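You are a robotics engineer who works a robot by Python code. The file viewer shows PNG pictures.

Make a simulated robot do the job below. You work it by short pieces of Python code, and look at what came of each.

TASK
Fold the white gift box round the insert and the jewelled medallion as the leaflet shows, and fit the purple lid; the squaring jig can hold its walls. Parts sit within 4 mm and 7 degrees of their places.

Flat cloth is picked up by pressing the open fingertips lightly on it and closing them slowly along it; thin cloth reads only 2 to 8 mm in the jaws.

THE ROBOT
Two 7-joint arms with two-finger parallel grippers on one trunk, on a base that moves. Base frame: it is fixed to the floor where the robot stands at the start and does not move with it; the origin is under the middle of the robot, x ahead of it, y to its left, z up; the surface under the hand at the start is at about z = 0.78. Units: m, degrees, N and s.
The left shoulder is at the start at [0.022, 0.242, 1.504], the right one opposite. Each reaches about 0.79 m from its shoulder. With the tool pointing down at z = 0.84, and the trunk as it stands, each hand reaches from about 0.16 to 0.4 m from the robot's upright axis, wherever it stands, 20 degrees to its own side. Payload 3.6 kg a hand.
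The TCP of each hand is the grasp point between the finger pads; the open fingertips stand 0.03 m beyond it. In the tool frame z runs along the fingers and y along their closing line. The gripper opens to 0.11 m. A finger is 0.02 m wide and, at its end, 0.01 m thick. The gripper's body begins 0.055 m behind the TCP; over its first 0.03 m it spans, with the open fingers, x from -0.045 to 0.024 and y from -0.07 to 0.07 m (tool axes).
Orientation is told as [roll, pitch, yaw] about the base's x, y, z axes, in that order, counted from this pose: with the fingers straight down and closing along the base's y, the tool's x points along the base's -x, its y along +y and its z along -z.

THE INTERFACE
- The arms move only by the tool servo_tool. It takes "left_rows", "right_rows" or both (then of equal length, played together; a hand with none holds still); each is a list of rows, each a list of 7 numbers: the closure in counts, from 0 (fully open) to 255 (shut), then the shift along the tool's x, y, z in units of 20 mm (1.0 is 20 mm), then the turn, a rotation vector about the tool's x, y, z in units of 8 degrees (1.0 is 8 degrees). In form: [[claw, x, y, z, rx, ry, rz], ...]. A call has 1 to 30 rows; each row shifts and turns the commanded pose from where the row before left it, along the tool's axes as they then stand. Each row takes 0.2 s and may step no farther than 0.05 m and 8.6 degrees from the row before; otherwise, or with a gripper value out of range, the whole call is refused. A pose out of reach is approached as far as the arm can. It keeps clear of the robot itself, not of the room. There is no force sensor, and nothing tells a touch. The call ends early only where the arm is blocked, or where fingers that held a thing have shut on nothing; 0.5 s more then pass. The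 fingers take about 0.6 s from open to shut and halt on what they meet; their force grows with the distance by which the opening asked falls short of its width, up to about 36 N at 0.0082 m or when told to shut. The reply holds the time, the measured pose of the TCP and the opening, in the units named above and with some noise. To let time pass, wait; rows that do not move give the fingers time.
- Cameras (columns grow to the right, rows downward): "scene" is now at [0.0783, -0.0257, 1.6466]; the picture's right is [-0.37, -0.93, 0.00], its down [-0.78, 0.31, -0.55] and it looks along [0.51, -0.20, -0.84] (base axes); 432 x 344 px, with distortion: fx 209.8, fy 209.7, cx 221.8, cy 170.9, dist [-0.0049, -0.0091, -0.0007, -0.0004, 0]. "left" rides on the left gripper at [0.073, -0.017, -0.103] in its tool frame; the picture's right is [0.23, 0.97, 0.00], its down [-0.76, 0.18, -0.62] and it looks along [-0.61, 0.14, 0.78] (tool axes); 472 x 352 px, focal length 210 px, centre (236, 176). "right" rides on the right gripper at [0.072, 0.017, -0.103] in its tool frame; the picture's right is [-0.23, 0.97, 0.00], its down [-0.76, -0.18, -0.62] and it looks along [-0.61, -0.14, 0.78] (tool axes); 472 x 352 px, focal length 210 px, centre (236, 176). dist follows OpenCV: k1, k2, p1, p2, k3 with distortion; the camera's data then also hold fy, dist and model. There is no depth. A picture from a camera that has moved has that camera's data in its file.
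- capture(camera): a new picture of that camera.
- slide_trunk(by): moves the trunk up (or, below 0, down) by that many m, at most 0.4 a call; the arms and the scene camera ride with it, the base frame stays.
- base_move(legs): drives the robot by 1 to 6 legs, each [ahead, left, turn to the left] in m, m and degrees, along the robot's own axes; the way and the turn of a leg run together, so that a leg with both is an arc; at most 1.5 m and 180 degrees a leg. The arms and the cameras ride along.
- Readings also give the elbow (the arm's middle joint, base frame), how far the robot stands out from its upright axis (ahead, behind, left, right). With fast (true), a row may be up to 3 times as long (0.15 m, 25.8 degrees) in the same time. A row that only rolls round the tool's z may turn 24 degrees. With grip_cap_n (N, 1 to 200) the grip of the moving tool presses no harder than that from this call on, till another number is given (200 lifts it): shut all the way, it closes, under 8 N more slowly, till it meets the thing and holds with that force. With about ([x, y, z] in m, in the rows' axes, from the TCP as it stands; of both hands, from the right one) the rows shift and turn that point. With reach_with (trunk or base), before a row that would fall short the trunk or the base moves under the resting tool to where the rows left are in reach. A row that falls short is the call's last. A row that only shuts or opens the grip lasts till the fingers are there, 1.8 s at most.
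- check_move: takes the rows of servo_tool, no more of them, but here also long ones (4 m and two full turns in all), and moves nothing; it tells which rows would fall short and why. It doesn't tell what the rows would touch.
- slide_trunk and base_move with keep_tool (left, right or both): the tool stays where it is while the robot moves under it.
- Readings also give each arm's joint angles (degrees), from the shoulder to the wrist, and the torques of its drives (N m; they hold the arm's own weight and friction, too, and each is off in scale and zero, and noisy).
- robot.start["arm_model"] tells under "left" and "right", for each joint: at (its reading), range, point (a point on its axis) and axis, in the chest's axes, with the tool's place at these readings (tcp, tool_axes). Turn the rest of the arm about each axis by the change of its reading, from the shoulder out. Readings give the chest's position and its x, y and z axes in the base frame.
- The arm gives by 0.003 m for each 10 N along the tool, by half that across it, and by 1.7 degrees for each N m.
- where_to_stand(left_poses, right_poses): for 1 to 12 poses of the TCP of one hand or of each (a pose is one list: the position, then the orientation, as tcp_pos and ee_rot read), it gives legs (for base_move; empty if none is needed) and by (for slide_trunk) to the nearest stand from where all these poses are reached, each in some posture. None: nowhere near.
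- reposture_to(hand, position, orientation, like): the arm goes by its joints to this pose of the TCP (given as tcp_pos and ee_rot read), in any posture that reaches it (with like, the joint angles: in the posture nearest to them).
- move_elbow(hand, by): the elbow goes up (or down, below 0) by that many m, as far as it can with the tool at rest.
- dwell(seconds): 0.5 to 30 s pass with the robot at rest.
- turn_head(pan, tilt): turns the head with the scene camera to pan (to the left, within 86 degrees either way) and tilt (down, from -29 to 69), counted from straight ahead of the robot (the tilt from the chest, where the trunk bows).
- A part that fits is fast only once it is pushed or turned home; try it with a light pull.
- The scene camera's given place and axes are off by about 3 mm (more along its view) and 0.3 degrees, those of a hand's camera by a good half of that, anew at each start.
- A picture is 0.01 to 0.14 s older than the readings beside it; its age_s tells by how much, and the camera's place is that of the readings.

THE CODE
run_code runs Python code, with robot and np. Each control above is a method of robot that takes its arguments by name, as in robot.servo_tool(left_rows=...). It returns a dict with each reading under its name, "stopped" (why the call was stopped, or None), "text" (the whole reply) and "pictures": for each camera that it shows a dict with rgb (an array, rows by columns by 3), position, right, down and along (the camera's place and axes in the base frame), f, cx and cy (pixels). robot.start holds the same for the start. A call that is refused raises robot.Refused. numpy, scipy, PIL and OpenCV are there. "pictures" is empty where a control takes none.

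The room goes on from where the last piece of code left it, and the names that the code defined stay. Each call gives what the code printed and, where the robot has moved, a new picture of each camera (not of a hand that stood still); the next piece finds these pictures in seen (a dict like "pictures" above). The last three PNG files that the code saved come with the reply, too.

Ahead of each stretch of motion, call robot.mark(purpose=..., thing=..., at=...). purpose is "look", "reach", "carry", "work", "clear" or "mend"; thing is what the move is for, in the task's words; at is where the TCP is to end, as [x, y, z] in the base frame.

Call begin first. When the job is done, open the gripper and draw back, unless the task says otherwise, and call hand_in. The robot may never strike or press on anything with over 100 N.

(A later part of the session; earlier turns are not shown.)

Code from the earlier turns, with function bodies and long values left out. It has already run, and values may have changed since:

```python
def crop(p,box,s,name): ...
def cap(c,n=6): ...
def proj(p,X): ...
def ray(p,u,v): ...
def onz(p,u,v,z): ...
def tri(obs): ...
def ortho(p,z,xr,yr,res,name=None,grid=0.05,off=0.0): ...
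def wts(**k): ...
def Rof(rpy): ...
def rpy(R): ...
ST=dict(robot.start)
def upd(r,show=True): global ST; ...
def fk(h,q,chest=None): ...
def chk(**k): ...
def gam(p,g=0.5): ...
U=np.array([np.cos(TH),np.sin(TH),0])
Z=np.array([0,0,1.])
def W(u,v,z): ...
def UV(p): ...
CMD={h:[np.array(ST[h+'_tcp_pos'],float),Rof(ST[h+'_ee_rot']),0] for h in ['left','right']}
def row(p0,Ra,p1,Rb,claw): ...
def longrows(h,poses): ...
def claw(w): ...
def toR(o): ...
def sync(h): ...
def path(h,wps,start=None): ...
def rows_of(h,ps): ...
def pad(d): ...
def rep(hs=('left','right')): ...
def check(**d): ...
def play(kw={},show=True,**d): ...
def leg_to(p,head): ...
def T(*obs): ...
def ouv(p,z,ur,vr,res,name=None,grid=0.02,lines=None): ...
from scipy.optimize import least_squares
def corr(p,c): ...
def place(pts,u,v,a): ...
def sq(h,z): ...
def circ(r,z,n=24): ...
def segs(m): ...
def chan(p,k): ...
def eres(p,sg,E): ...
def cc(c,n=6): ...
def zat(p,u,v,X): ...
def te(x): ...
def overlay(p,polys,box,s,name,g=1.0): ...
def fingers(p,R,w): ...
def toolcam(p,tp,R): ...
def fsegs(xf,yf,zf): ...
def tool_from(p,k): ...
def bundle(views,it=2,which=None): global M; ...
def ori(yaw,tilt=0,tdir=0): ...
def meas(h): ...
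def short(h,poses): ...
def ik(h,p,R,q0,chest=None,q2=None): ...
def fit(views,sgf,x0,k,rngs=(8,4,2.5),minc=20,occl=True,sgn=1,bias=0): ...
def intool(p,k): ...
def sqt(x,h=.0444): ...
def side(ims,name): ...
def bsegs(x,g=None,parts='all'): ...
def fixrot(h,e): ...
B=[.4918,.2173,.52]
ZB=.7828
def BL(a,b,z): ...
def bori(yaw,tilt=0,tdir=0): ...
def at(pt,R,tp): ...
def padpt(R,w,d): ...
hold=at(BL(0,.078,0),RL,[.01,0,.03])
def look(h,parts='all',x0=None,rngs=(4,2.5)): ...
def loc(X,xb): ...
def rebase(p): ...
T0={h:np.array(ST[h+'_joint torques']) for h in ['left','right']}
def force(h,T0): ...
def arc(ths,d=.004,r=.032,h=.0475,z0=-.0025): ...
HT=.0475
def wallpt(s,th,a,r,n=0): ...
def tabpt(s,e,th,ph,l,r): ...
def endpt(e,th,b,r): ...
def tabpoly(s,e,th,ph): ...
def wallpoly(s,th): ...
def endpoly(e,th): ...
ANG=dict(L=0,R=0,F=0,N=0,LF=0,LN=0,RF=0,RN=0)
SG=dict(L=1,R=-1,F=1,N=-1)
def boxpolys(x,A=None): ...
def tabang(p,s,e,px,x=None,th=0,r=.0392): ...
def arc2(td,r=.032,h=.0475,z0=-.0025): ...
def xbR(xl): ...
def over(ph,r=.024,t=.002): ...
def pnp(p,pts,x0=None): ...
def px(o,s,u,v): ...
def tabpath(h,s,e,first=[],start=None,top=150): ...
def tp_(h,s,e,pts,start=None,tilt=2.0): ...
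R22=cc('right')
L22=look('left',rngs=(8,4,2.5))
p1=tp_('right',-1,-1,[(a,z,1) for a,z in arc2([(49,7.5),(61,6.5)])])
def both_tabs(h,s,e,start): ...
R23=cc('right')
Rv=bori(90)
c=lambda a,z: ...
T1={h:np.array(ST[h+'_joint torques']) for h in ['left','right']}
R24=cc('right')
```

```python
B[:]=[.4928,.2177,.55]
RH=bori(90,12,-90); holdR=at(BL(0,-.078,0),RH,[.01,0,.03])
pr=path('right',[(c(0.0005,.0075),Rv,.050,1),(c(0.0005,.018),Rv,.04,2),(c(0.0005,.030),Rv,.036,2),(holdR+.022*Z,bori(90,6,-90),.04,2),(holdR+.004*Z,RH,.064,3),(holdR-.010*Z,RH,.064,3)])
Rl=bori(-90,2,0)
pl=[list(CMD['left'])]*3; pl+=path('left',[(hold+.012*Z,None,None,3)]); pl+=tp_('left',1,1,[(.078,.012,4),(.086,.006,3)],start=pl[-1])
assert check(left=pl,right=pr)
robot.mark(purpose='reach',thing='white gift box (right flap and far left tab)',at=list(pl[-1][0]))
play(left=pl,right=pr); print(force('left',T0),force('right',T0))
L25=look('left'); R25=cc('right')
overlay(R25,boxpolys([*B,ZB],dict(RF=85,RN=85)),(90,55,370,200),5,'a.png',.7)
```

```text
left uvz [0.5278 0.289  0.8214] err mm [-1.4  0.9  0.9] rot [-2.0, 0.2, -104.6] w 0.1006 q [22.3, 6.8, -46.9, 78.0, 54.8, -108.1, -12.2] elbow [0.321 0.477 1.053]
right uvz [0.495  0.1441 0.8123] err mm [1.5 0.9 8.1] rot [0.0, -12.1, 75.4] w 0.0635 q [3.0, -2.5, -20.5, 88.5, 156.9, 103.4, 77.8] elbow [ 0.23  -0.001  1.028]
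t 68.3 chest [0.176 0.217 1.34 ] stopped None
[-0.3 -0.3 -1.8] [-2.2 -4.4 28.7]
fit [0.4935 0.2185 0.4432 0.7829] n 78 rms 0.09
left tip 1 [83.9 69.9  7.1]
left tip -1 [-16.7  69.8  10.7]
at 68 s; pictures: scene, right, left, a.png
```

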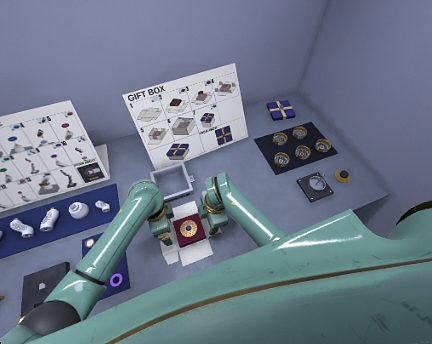

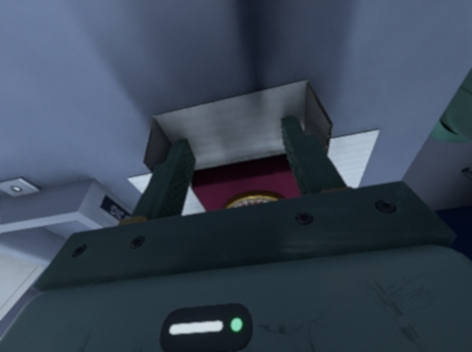

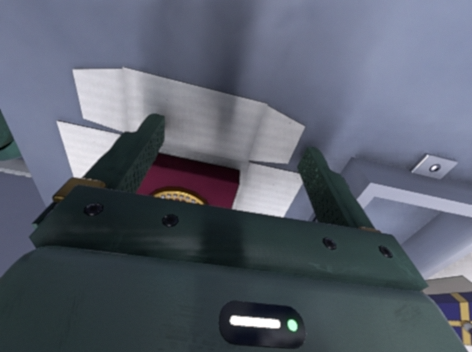

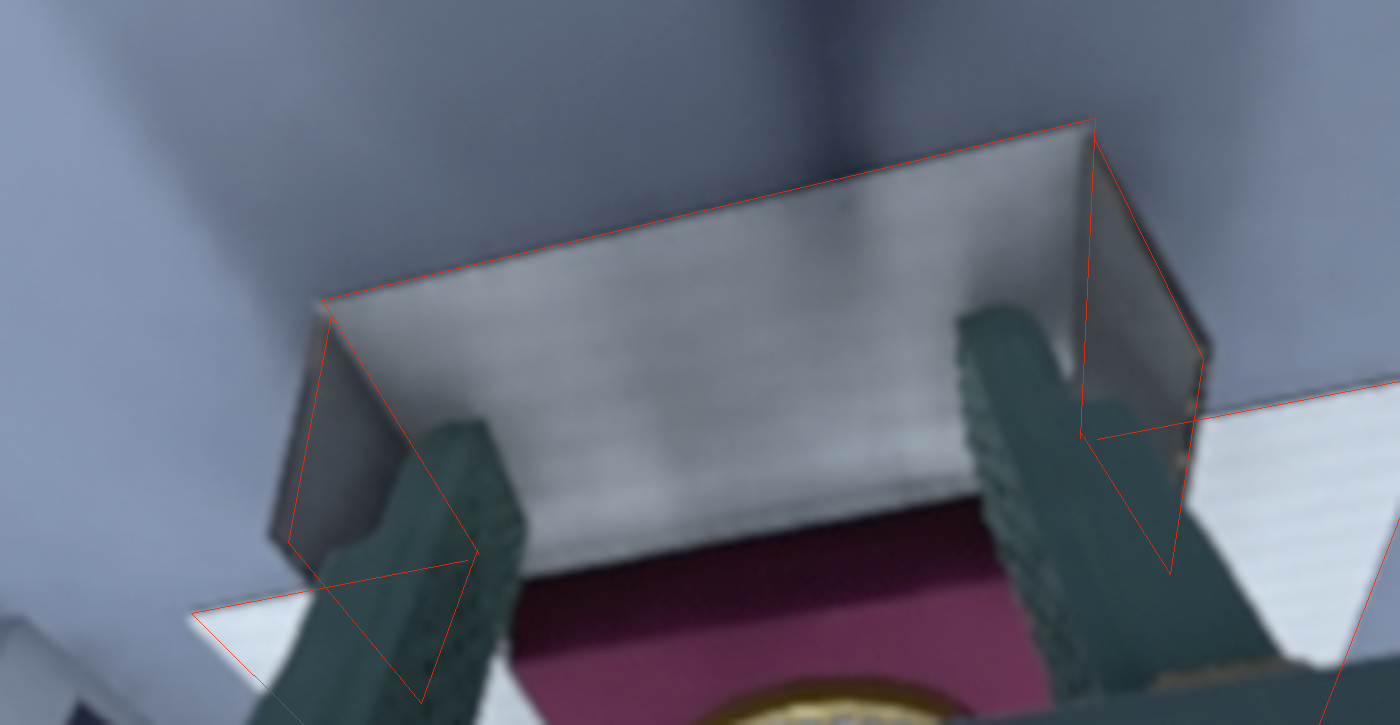

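```python
CMD['left'][0]=CMD['left'][0]+W(-.0019,0,.0013)
T0['left']=np.array(ST['left_joint torques'])
robot.mark(purpose='work',thing='white gift box: far left tab',at=list(BL(-.012,.07,.052)))
LIFT=[(.085,.002,1),(.084,-.003,1),(.0745,-.003,3)]+[(a,z,1) for a,z in arc2([(2,6.2),(6,7.2),(12,8.0),(20,8.5),(29,8.6),(38,8.2)])]
play(left=tp_('left',1,1,LIFT)); print(force('left',T0),force('right',T0),ST['right_ee_rot'])
L26=cc('left')
overlay(L26,boxpolys([*B,ZB],dict(RF=85,RN=85,LF=38)),(60,45,370,200),4.5,'a.png',.8)
```

```text
left uvz [0.5092 0.2879 0.8308] err mm [ 1.5  0.  -0.9] rot [-2.0, 0.3, -104.6] w 0.1006 q [19.5, 7.9, -46.8, 84.0, 55.7, -112.3, -8.6] elbow [0.305 0.483 1.047]
t 71.6 chest [0.176 0.217 1.339] stopped None
[-0.6  0.6  0.7] [-2.7 -3.6 28.9] [-0.1, -12.2, 76.2]
at 72 s; pictures: scene, left, a.png
```

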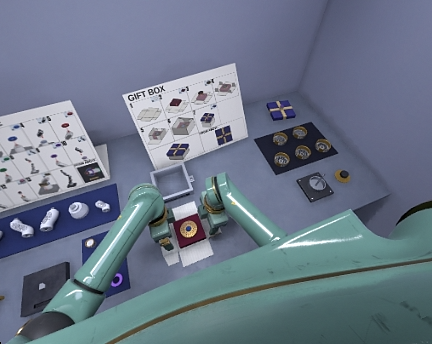

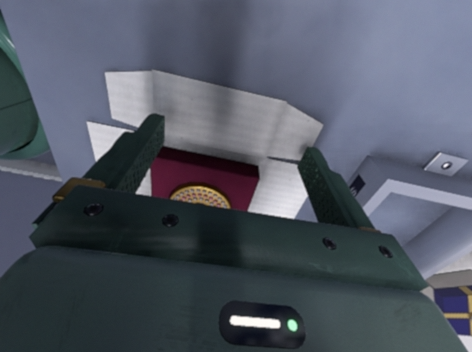

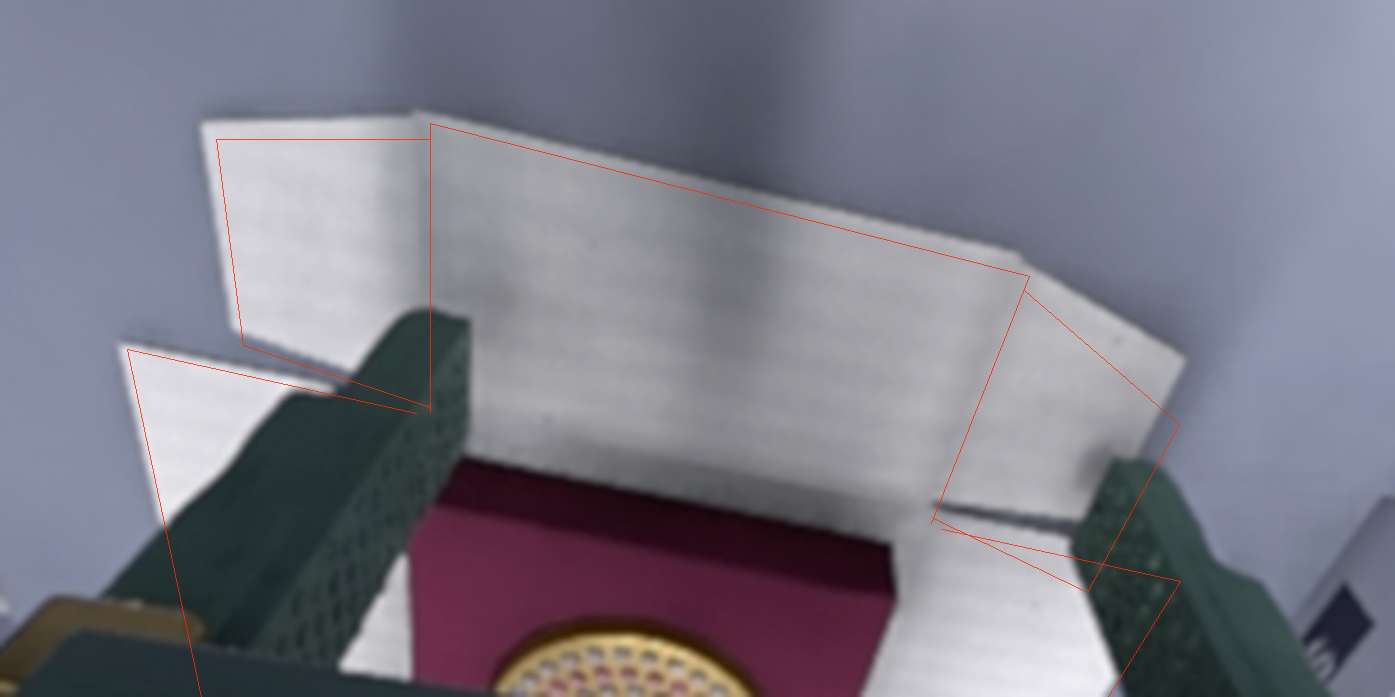

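```python
L26=look('left',rngs=(8,4,2.5))
CMD['left'][0]=CMD['left'][0]+W(.0016,0,-.0005)
B[:]=[.4918,.2177,L26['xb'][2]+.08]
robot.mark(purpose='mend',thing='white gift box: far left tab',at=list(BL(-.012,.07,.052)))
play(left=tp_('left',1,1,[(.083,.011,1),(.085,.002,1),(.084,-.003,1),(.0735,-.003,3)])); print(force('left',T0),force('right',T0),ST['right_ee_rot'])
L27=look('left',rngs=(8,4,2.5))
crop(gam(L27,.7),(240,90,370,200),8,'a.png')
```

```text
fit [0.4923 0.2197 1.3641 0.7826] n 54 rms 0.28
left tip 1 [67.8 67.3 15.5]
left tip -1 [-32.7  68.6  19.1]
left uvz [0.5188 0.2891 0.8123] err mm [4.2 0.9 0.8] rot [-1.2, 0.2, -104.2] w 0.1015 q [20.6, 7.6, -47.7, 79.1, 52.6, -105.8, -11.8] elbow [0.31  0.477 1.049]
t 73.2 chest [0.177 0.215 1.34 ] stopped None
[10.2 -1.1  1.6] [-3.5 -3.4 30.3] [0.0, -12.3, 76.3]
fit [0.4924 0.2207 1.5969 0.7813] n 61 rms 0.28
left tip 1 [78.5 68.4 -1.1]
left tip -1 [-23.   69.3   1. ]
at 73 s; pictures: scene, left, a.png
```

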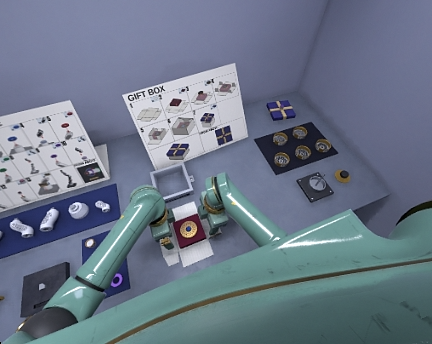

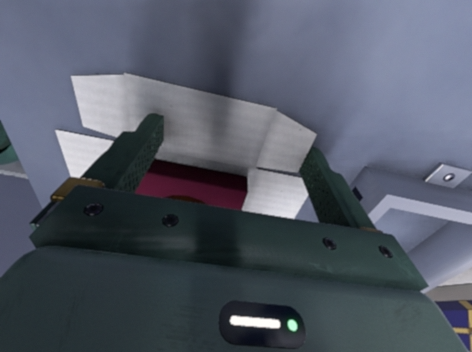

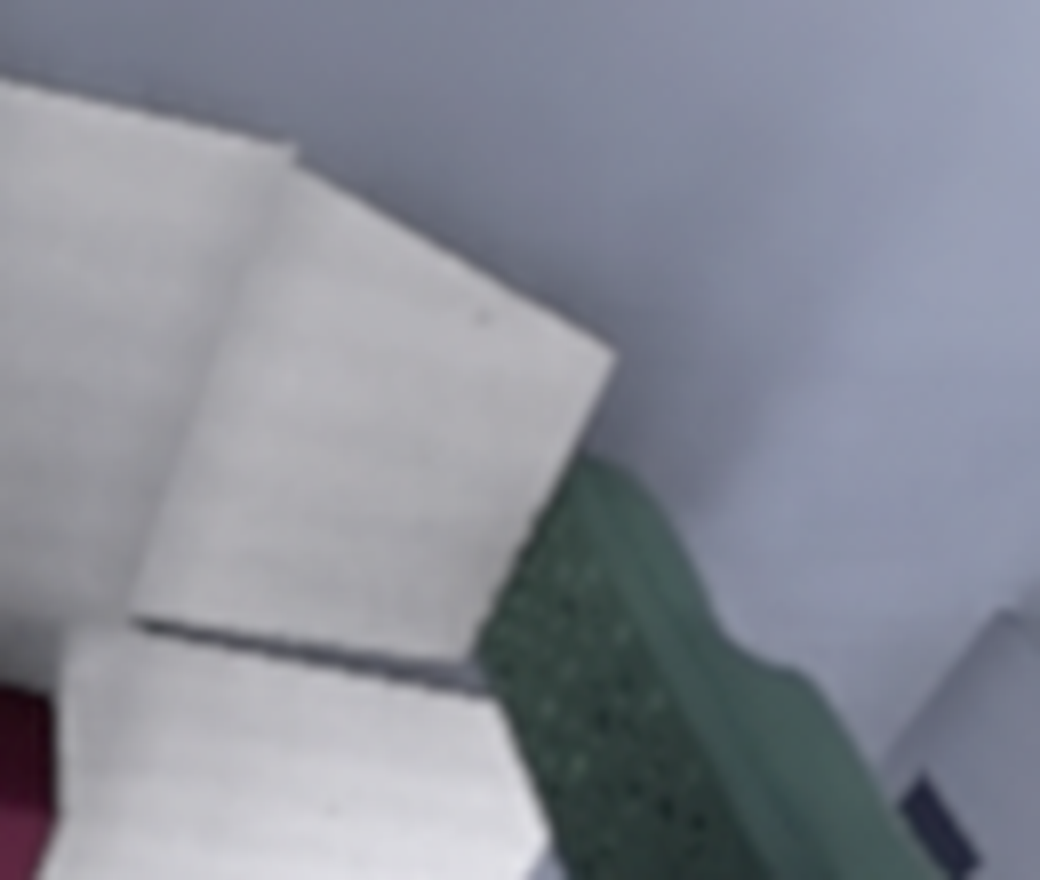

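```python
play(left=tp_('left',1,1,[(a,z,1) for a,z in arc2([(2,6.8),(6,7.6),(12,8.4),(20,8.9),(29,9.0),(38,8.5)])])); print(force('left',T0),force('right',T0),ST['right_ee_rot'])
L28=cc('left')
overlay(L28,boxpolys([*B,ZB],dict(RF=85,RN=85,LF=38)),(60,45,370,200),4.5,'a.png',.8)
```

```text
left uvz [0.506  0.2897 0.8336] err mm [0.7 1.7 1.9] rot [-1.7, 0.1, -103.8] w 0.1004 q [18.7, 8.4, -46.6, 85.7, 55.4, -112.6, -7.5] elbow [0.302 0.481 1.048]
t 74.7 chest [0.175 0.217 1.338] stopped None
[ 2.8 -0.3  2. ] [-2.1 -3.  29.5] [0.0, -12.3, 76.4]
at 75 s; pictures: scene, left, a.png
```

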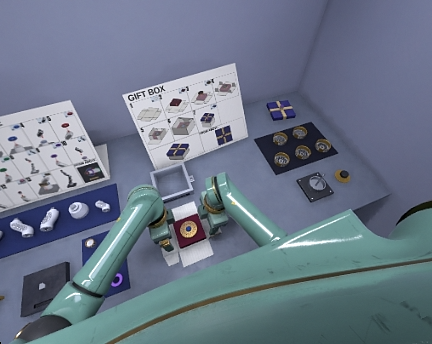

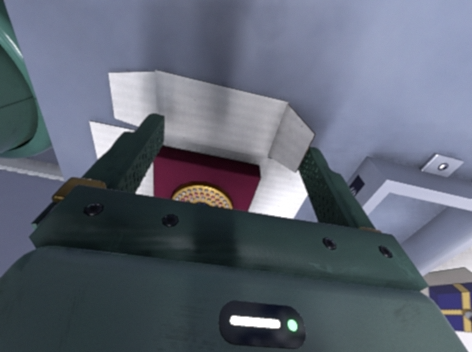

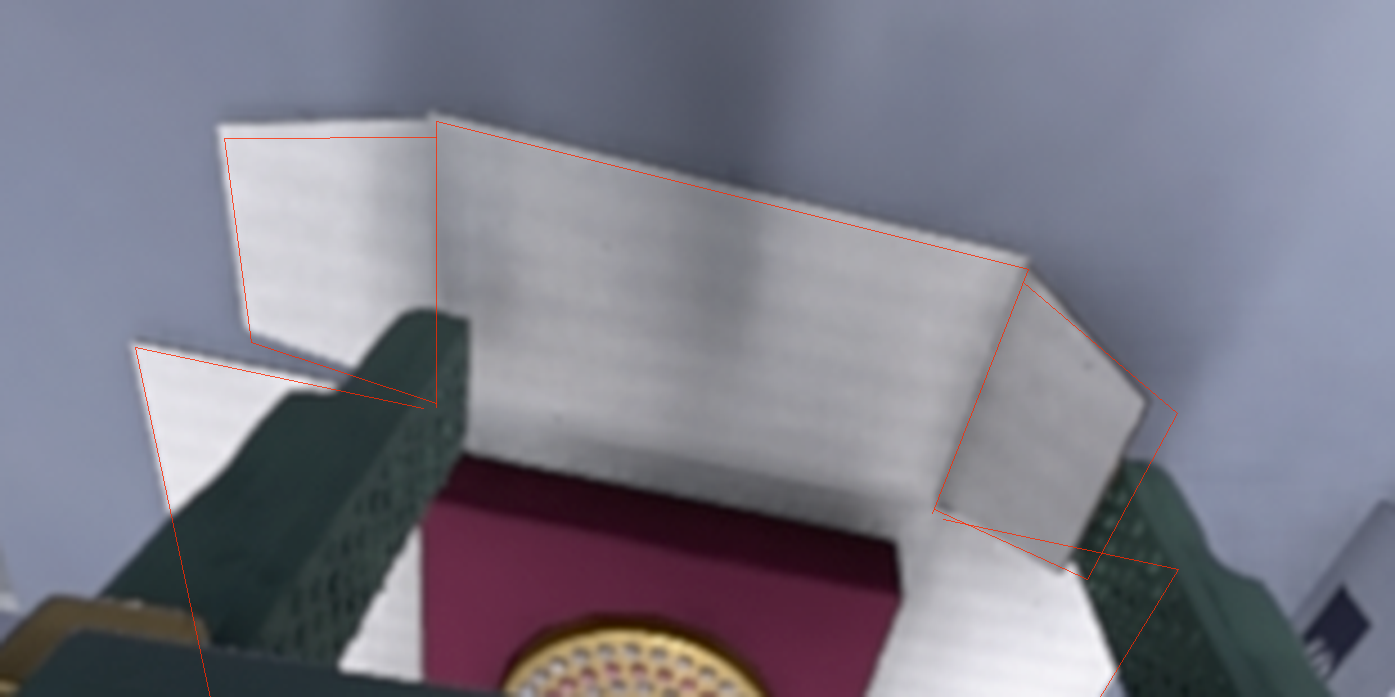

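```python
robot.mark(purpose='work',thing='white gift box: left tabs',at=list(BL(-.02,.07,.028)))
p1=tp_('left',1,1,[(.056,.022,1),(*over(95),1),(*over(118),1),(*over(135),1),(.025,.028,1)])
p2=tp_('left',1,-1,[(.086,.014,2),(.087,.002,1),(.085,-.003,1),(.070,-.003,4)],start=p1[-1])
play(left=p1+p2); print(force('left',T0),force('right',T0),ST['right_ee_rot'])
L29=cc('left')
overlay(L29,boxpolys([*B,ZB],dict(RF=85,RN=85,LF=70)),(110,65,420,220),4.5,'a.png',.8)
```

```text
left uvz [0.4646 0.2861 0.8128] err mm [-4.3 -1.   1.3] rot [1.8, -0.2, -104.2] w 0.0987 q [12.9, 11.6, -51.1, 91.1, 47.8, -106.1, -6.0] elbow [0.268 0.499 1.036]
t 77.6 chest [0.175 0.217 1.338] stopped None
[-10.9  -1.    6.8] [ 4.3  0.7 27.7] [-0.2, -12.6, 74.1]
at 78 s; pictures: scene, left, a.png
```

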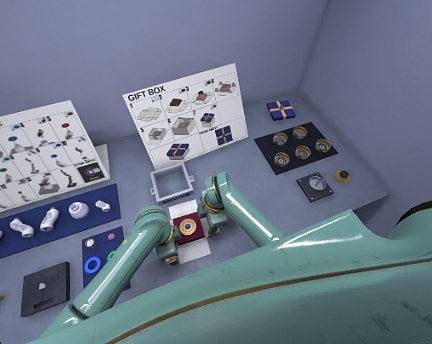

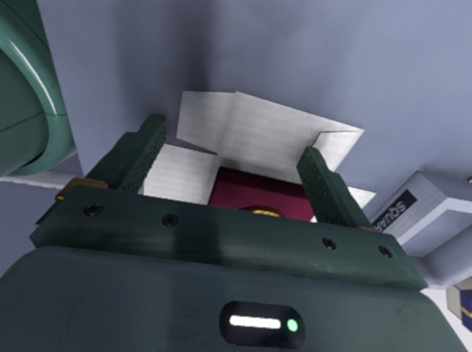

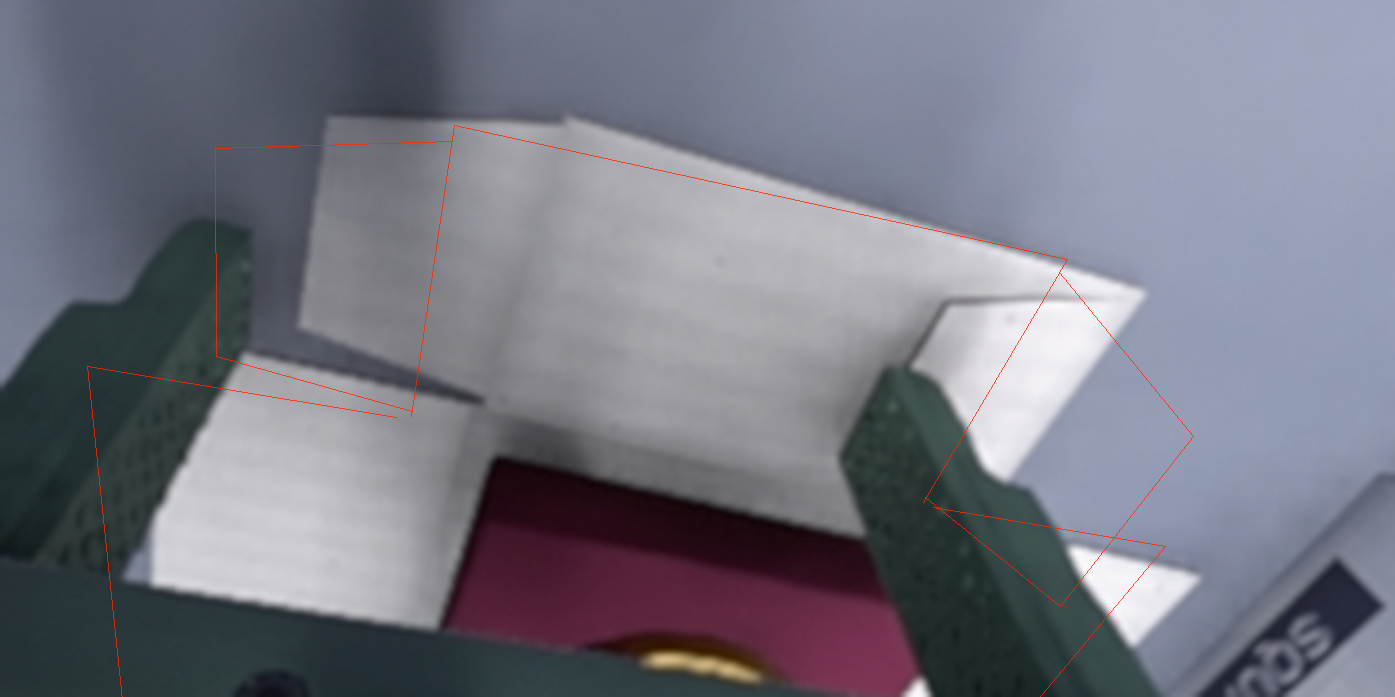

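```python
robot.mark(purpose='mend',thing='white gift box: left tabs',at=list(BL(-.028,.07,.032)))
play(left=tp_('left',1,-1,[(.072,.003,3,.088)])); print(force('left',T0),force('right',T0),ST['right_ee_rot'])
import time; time.sleep(1)
L30=cc('left'); R30=cc('right')
overlay(L30,boxpolys([.499,.2177,-4,ZB],dict(RF=85,RN=85,LF=85)),(110,65,420,220),4.5,'a.png',.8)
overlay(R30,boxpolys([.499,.2177,-4,ZB],dict(RF=85,RN=85)),(90,55,400,200),4.5,'b.png',.7)
```

```text
left uvz [0.4633 0.2873 0.8171] err mm [ 2.3  0.4 -0.2] rot [2.3, 0.1, -103.9] w 0.0875 q [12.1, 12.0, -51.0, 93.0, 47.4, -107.3, -4.7] elbow [0.264 0.499 1.036]
t 78.7 chest [0.177 0.216 1.34 ] stopped None
[ 1.3 -0.4  1. ] [ 2.1  0.4 28.6] [-0.1, -12.6, 74.2]
at 79 s; pictures: scene, left, a.png, b.png
```

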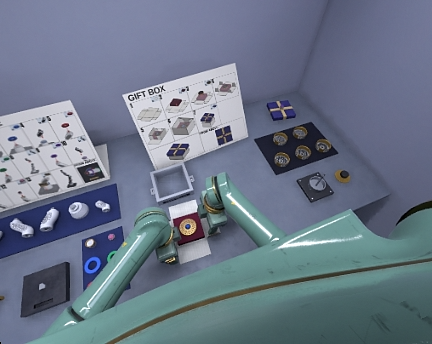

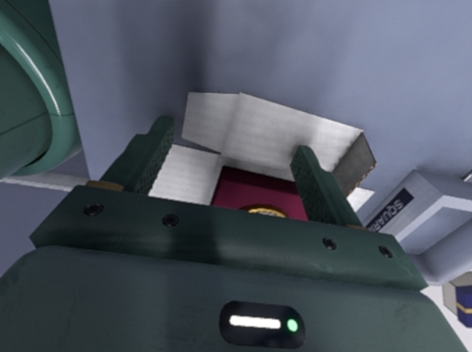

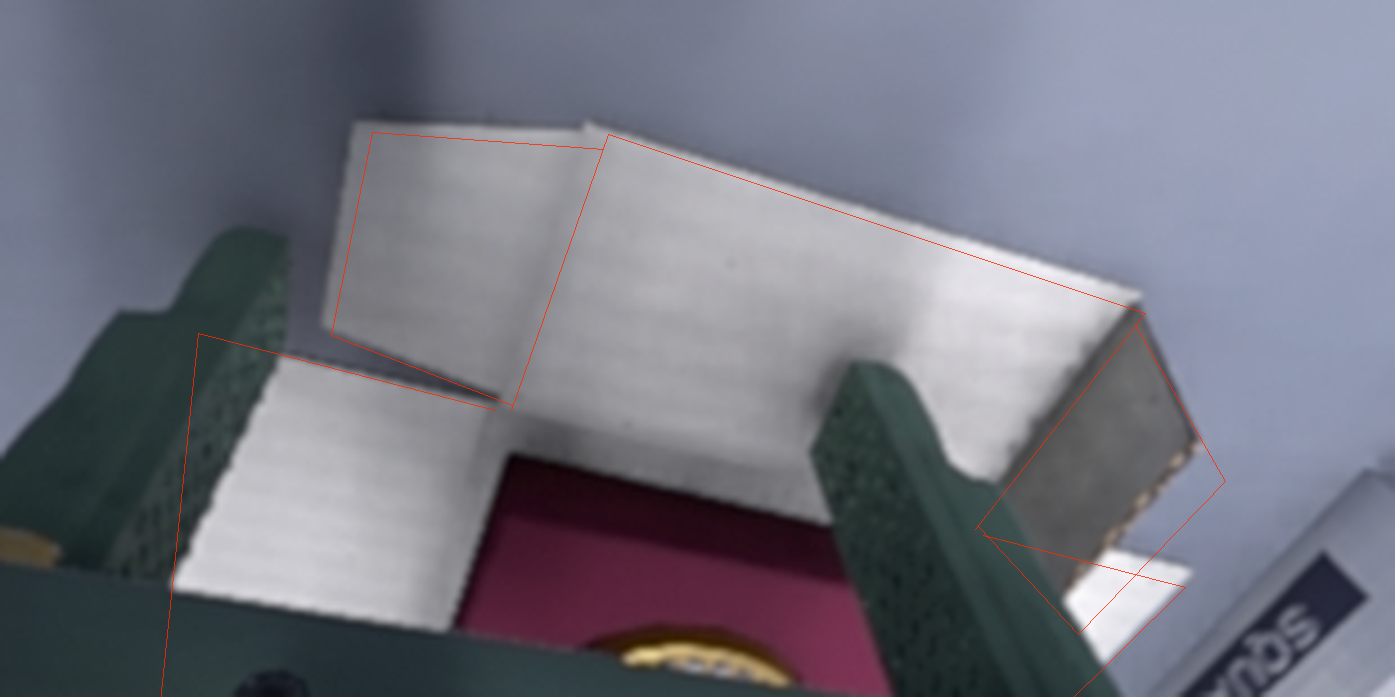

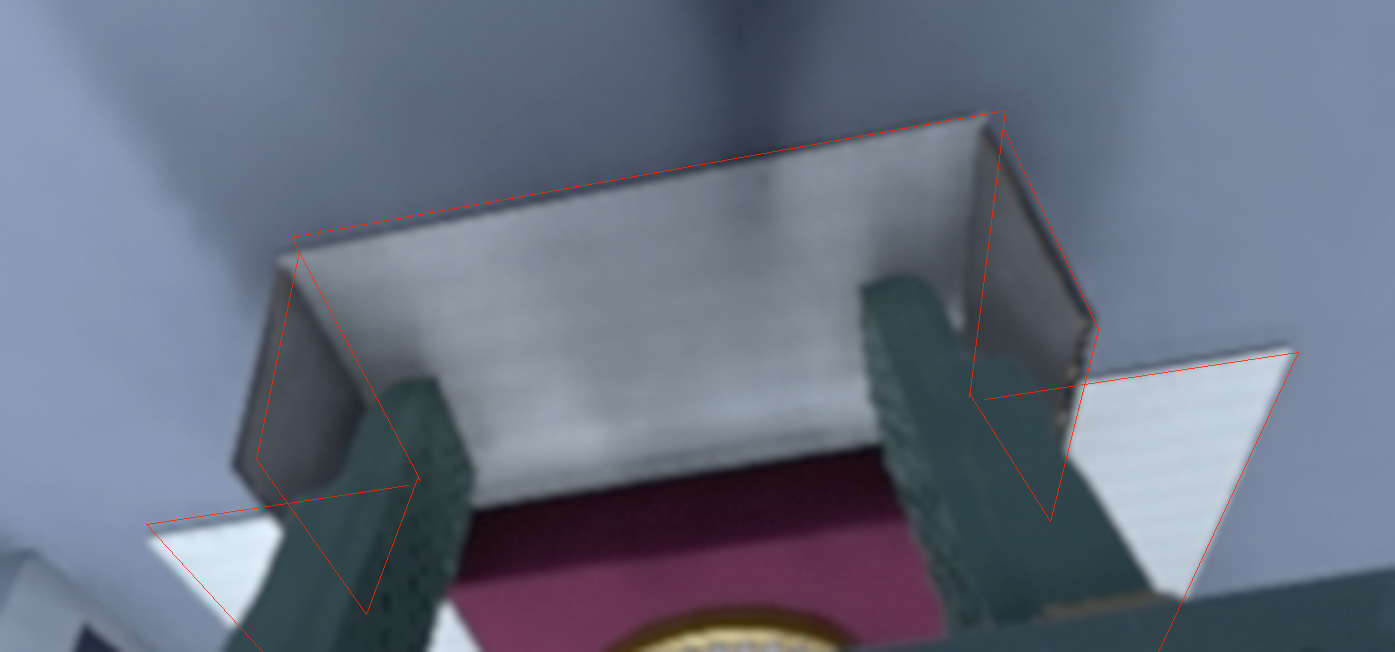

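```python
def tabpoly(s,e,th,ph): return np.array([tabpt(s,e,th,ph,l,r) for l,r in [(0,.001),(.032,.0056),(.032,.0400),(0,.048)]])
def feat(n,A):
    k=n.split(':')
    if k[0]=='w': return wallpt(SG[k[1][0]],A[k[1][0]],SG[k[1][1]]*HT,.0493)
    if k[0]=='to': return tabpt(SG[k[1][0]],SG[k[1][1]],A[k[1][0]],A[k[1]],.032,.040)
    if k[0]=='ti': return tabpt(SG[k[1][0]],SG[k[1][1]],A[k[1][0]],A[k[1]],.032,.0056)
    if k[0]=='e': return endpt(SG[k[1][1]],A[k[1][1]],SG[k[1][0]]*.0497,.0498)
    if k[0]=='n': return np.array([SG[k[1][1]]*.048,SG[k[1][0]]*.0505,0])
    if k[0]=='ib': return np.array([SG[k[1][1]]*.0442,SG[k[1][0]]*.0442,0])
    if k[0]=='it': return np.array([SG[k[1][1]]*.0442,SG[k[1][0]]*.0442,.0175])
def boxfit(obs,free,x0=None,A0=None,sig=.001):
    A0=dict(ANG,**(A0 or {})); n=len(free)
    def f(x,det=False):
        A=dict(A0,**dict(zip(free,x[4:4+n]))); d=x[4+n:].reshape(-1,3); r=[]
        for (p,o,s,pts),dd in zip(obs,d):
            for k,uv in pts.items(): r.append(proj(p,place(feat(k,A)+[0,0,x[3]],*x[:3])+dd*sig)-px(o,s,*uv))
        return (np.array(r),A) if det else np.r_[np.concatenate(r)/.6,d.ravel()]
    s=least_squares(f,np.r_[x0 if x0 is not None else [*B,ZB],[A0[k] for k in free],np.zeros(3*len(obs))],x_scale='jac'); r,A=f(s.x,True)
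    print('box',s.x[:4],{k:round(A[k],1) for k in free},'res',np.linalg.norm(r,axis=1).round(1),'view shifts',[UV(d).round(1) for d in s.x[4+n:].reshape(-1,3)]); return s.x[:4],A
ANG.update(RF=85,RN=85,LF=85)
x,A=boxfit([(L30,(110,65),4.5,{'w:LN':(585,122),'w:LF':(1143,292),'to:LN':(355,122),'ti:LN':(323,325),'to:LF':(1197,440),'e:LF':(1193,572),'n:LN':(500,403)}),
 (R30,(90,55),4.5,{'w:RF':(278,260),'w:RN':(990,113),'e:RF':(147,540),'e:RN':(1295,347),'to:RF':(236,466),'to:RN':(1094,320)})],['L','LN','LF','RF','RN'])
print(loc(onz(L30,*px((110,65),4.5,512,455),x[3]),x))
S30=cc('scene'); overlay(S30,boxpolys(x,A)+list(place(sq(.0442,x[3]+.0175),*x[:3])),(150,190,235,270),12,'a.png',1)
```

```text
box [ 0.4988  0.2189 -2.4992  0.7832] {'L': np.float64(-0.9), 'LN': np.float64(-3.3), 'LF': np.float64(95.7), 'RF': np.float64(83.6), 'RN': np.float64(82.3)} res [0.9 0.6 0.9 0.6 0.5 0.2 0.5 1.2 1.  0.5 0.3 1.5 0.4] view shifts [array([-0.2,  0.7, -0.2]), array([ 0.2, -0.7,  0.2])]
[-0.0434  0.0416  0.    ]
at 79 s; pictures: a.png
```

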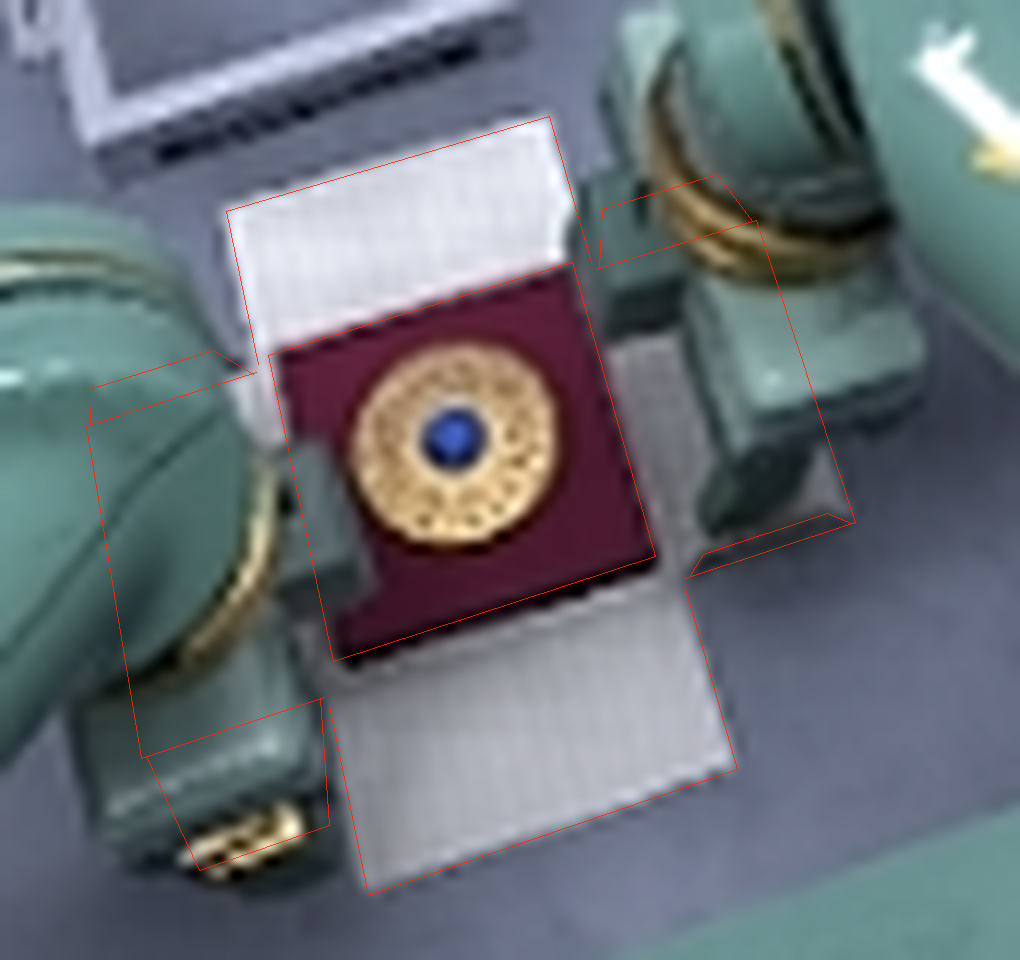

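```python
B[:]=[.4988,.2186,-2.5]
robot.mark(purpose='work',thing='white gift box: near left tab',at=list(BL(-.02,.07,.048)))
play(left=tp_('left',1,-1,[(.083,-.003,2,.088),(.0735,-.003,3,.088)],tilt=2.2)); F=force('left',T0); print(F,ST['right_ee_rot'])
if F[0]<-6:
    play(left=tp_('left',1,-1,[(a,z,1,.088) for a,z in arc2([(2,6.8),(6,7.6),(12,8.4),(20,8.9),(29,9.0),(38,8.5)])],tilt=2.2)); print(force('left',T0),ST['right_ee_rot'])
L31=cc('left')
overlay(L31,boxpolys([*B,ZB],dict(LF=90,LN=38)),(110,65,420,220),4.5,'a.png',.8)
```

```text
left uvz [0.4686 0.2908 0.8116] err mm [-2.6  1.   0.1] rot [1.3, 0.1, -108.0] w 0.0891 q [14.0, 12.4, -51.7, 90.4, 49.0, -105.6, -9.7] elbow [0.273 0.505 1.04 ]
t 80.8 chest [0.176 0.217 1.341] stopped None
[-10.6   2.4   5. ] [-0.1, -12.6, 74.2]
left uvz [0.4809 0.2899 0.8325] err mm [0.4 0.5 0.8] rot [2.1, 0.1, -107.6] w 0.088 q [14.9, 12.0, -50.2, 93.2, 51.2, -110.2, -7.9] elbow [0.277 0.501 1.044]
t 82.9 chest [0.177 0.217 1.34 ] stopped None
[ 1.1 -0.3  0.2] [-0.1, -12.5, 74.1]
at 83 s; pictures: scene, left, a.png
```

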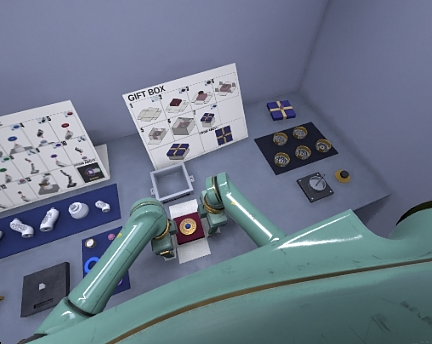

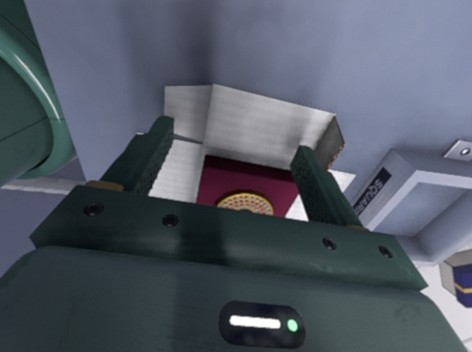

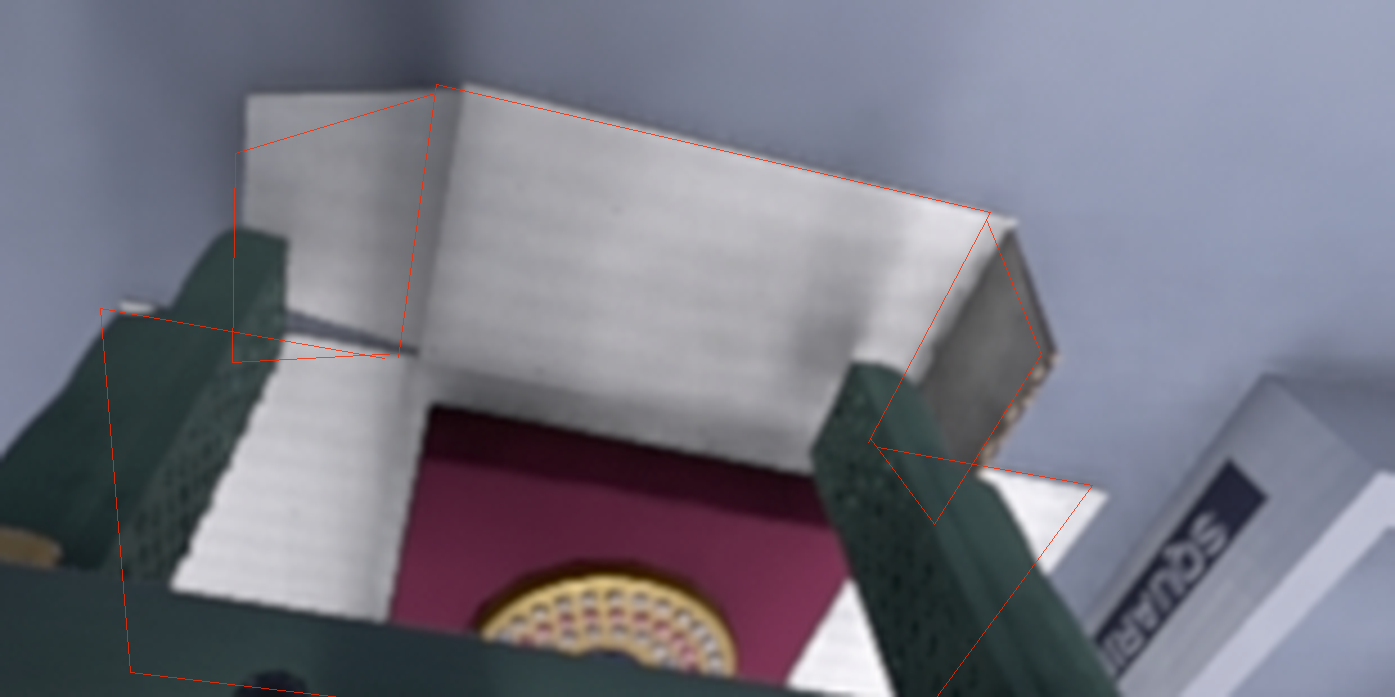

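```python
L31=cc('left')
x,A=boxfit([(L31,(110,65),4.5,{'w:LN':(463,83),'w:LF':(1018,221),'to:LN':(247,96),'to:LF':(1052,358),'e:LF':(1107,495),'e:LN':(120,301),'n:LN':(420,353),'ib:LN':(431,404)})],['L','LN','LF'])
t,R=meas('left')
for s in (1,-1): print(loc(t+R@[0,s*.044,.03],x))
overlay(L31,boxpolys(x,A),(110,65,420,220),4.5,'a.png',.8)
S31=cc('scene'); overlay(S31,boxpolys(x,A)+list(place(sq(.0442,x[3]+.0175),*x[:3])),(150,190,235,270),10,'b.png',1)
```

```text
box [ 0.5018  0.2192 -3.3901  0.7844] {'L': np.float64(-0.5), 'LN': np.float64(1.1), 'LF': np.float64(95.7)} res [0.8 0.3 0.1 0.1 0.6 0.9 1.5 2.9] view shifts [array([ 0.,  0., -0.])]
[0.0199 0.0687 0.02  ]
[-0.068   0.0675  0.0168]
at 83 s; pictures: a.png, b.png
```

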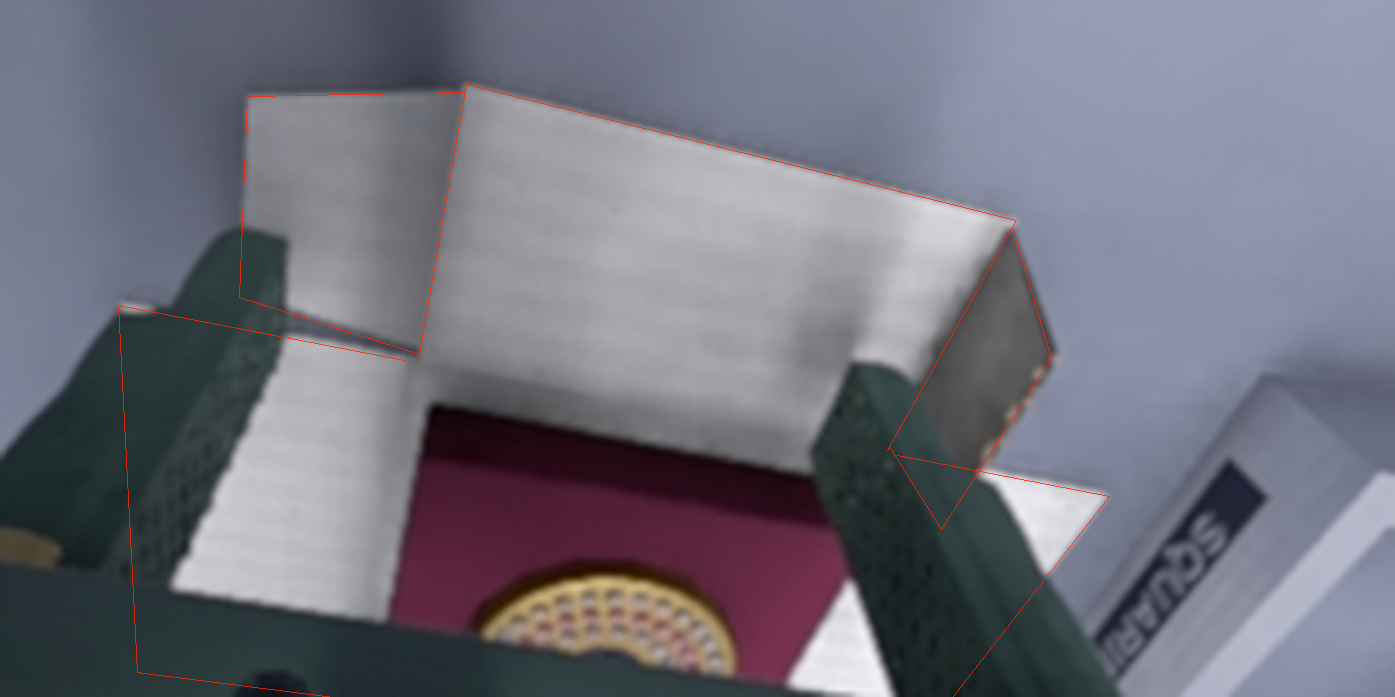

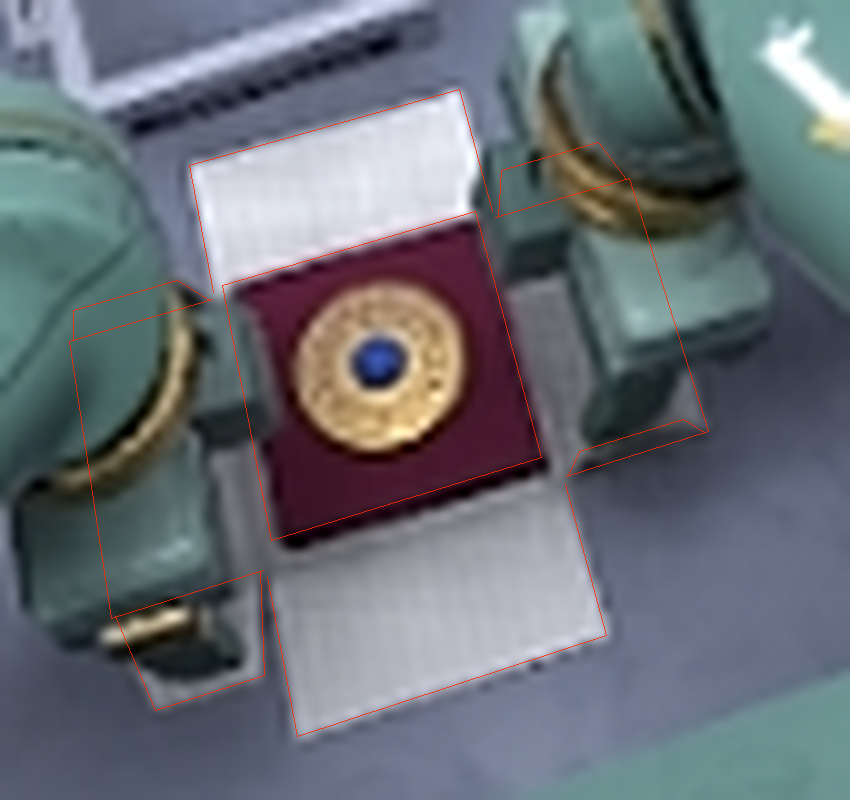

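```python
B[:]=[.5008,.2186,-3.4]
def tp_(h,s,e,pts,start=None,tilt=2.0,b=.066):
    R=bori(-90*s,tilt,0 if e>0 else 180); out=[]
    for q in pts:
        ww=q[3] if len(q)>3 else .10
        out.append((at(BL(e*q[0],s*b,q[1]),R,padpt(R,ww,e*U)),R,ww,q[2]))
    return path(h,out,start=start)
robot.mark(purpose='mend',thing='white gift box: near left tab',at=list(BL(-.02,.066,.048)))
play(left=tp_('left',1,-1,[(.083,.011,1,.088),(.085,.002,1,.088),(.084,-.003,1,.088),(.0752,-.003,3,.088)],tilt=2.6),right=path('right',[(holdR-.013*Z,None,None,2)])); F=force('left',T0); print(F,force('right',T0))
L32=cc('left')
overlay(L32,[],(110,65,420,220),4.5,'a.png',.8)
crop(gam(L32,.6),(130,90,210,160),13,'b.png')
```

```text
left uvz [0.4695 0.2873 0.8119] err mm [-2.7  0.9  0.1] rot [2.2, -0.2, -108.5] w 0.0885 q [14.0, 12.4, -52.3, 90.7, 48.0, -104.6, -10.0] elbow [0.272 0.504 1.039]
right uvz [0.4987 0.146  0.8128] err mm [ 5.2  2.7 11.6] rot [-0.1, -12.5, 74.2] w 0.0634 q [3.1, -3.0, -19.9, 88.3, 157.0, 102.8, 78.5] elbow [ 0.228 -0.     1.028]
t 84.4 chest [0.176 0.218 1.34 ] stopped None
[-5.4  0.7  3.2] [ 1.1 -1.2 35.3]
at 84 s; pictures: scene, left, a.png, b.png
```

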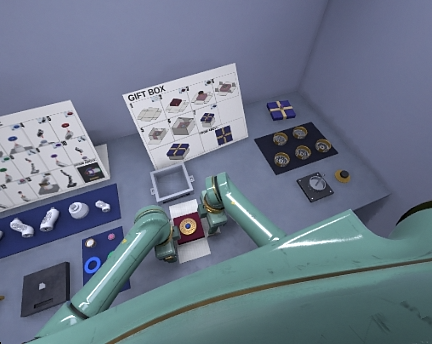

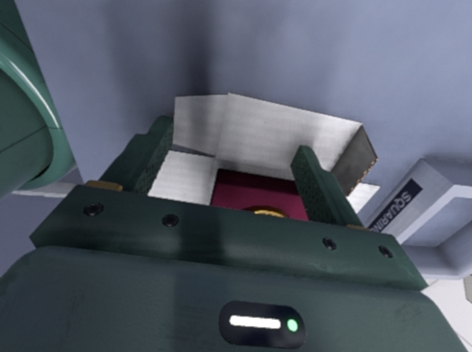

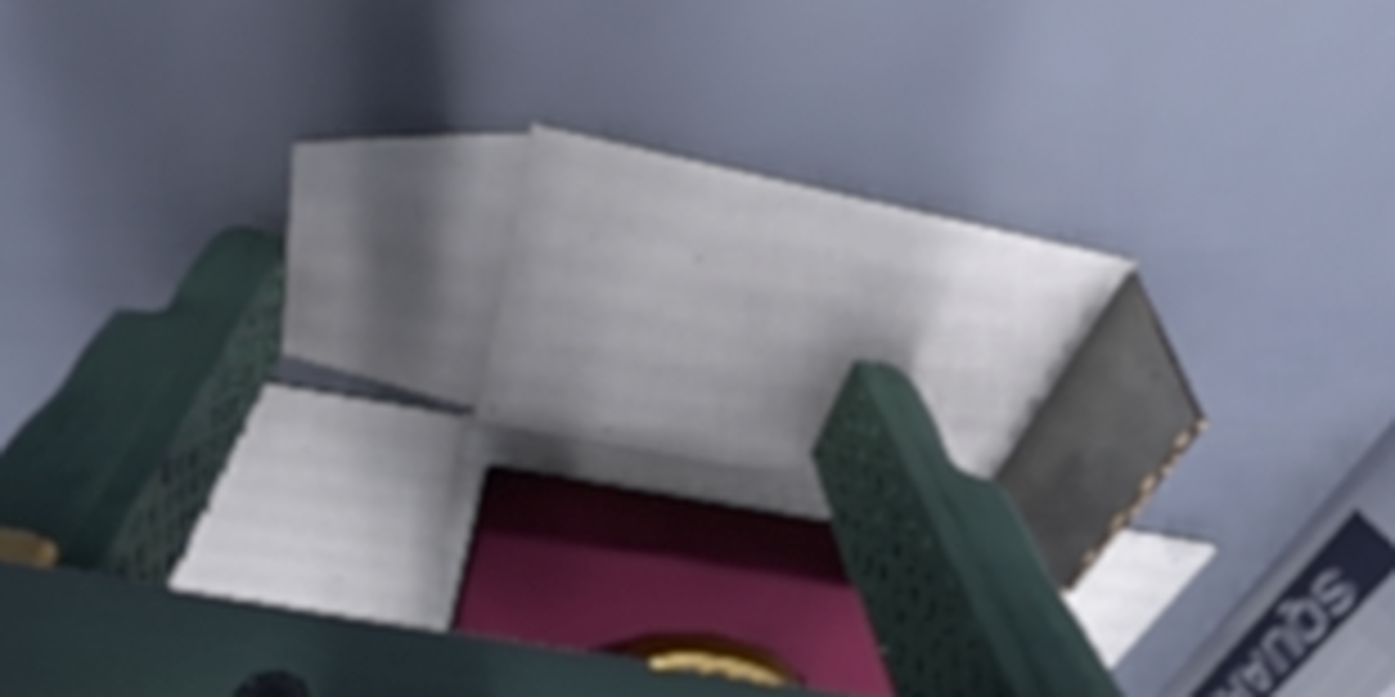

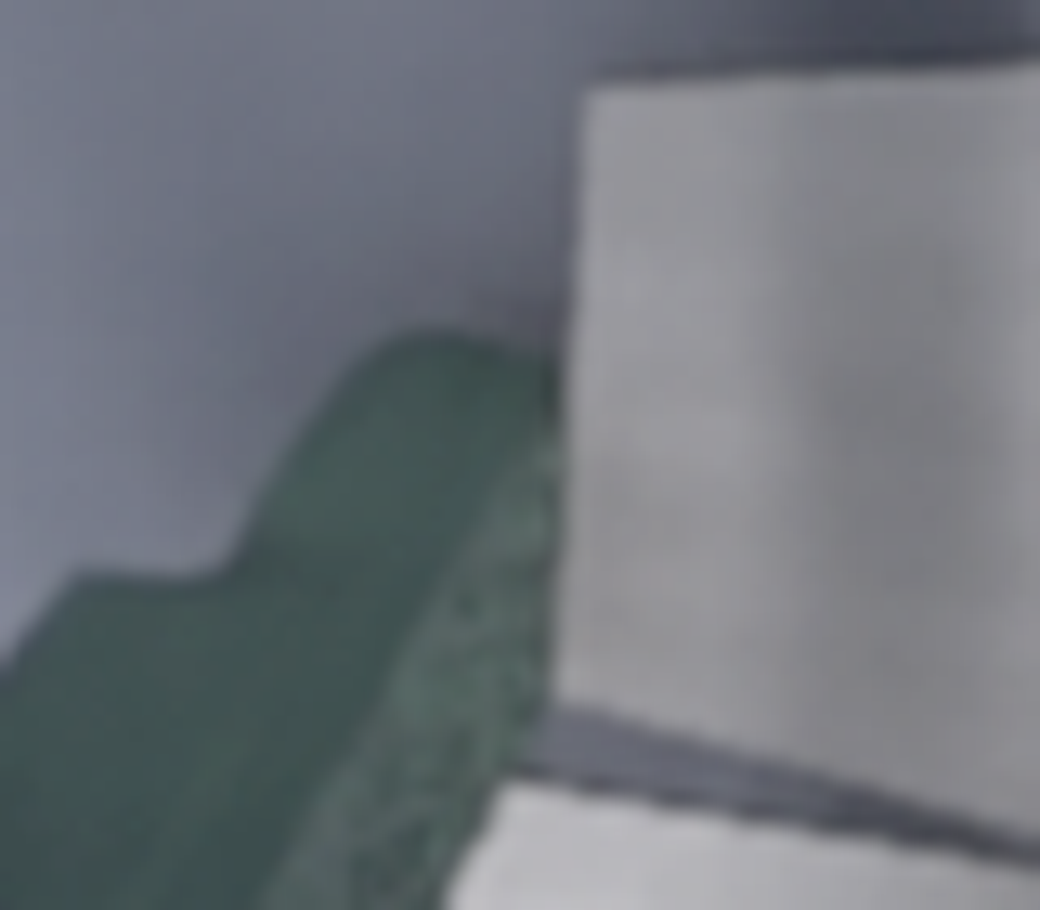

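```python
play(left=tp_('left',1,-1,[(a,z,1,.088) for a,z in arc2([(3,5.4),(8,6.5),(15,7.5),(24,8.4),(34,8.8)])],tilt=2.6)); print(force('left',T0),ST['right_ee_rot'])
L33=cc('left',3)
overlay(L33,boxpolys([*B,ZB],dict(LF=95,LN=38)),(110,65,420,220),4.5,'a.png',.8)
```

```text
left uvz [0.4791 0.2856 0.8311] err mm [-3.  -0.2  0.9] rot [1.8, -0.2, -108.8] w 0.0885 q [15.2, 11.7, -50.6, 92.5, 51.5, -110.0, -8.7] elbow [0.28  0.5   1.041]
t 85.9 chest [0.175 0.218 1.34 ] stopped None
[-6.9  1.3  5.5] [-0.1, -12.5, 74.0]
at 86 s; pictures: scene, left, a.png
```

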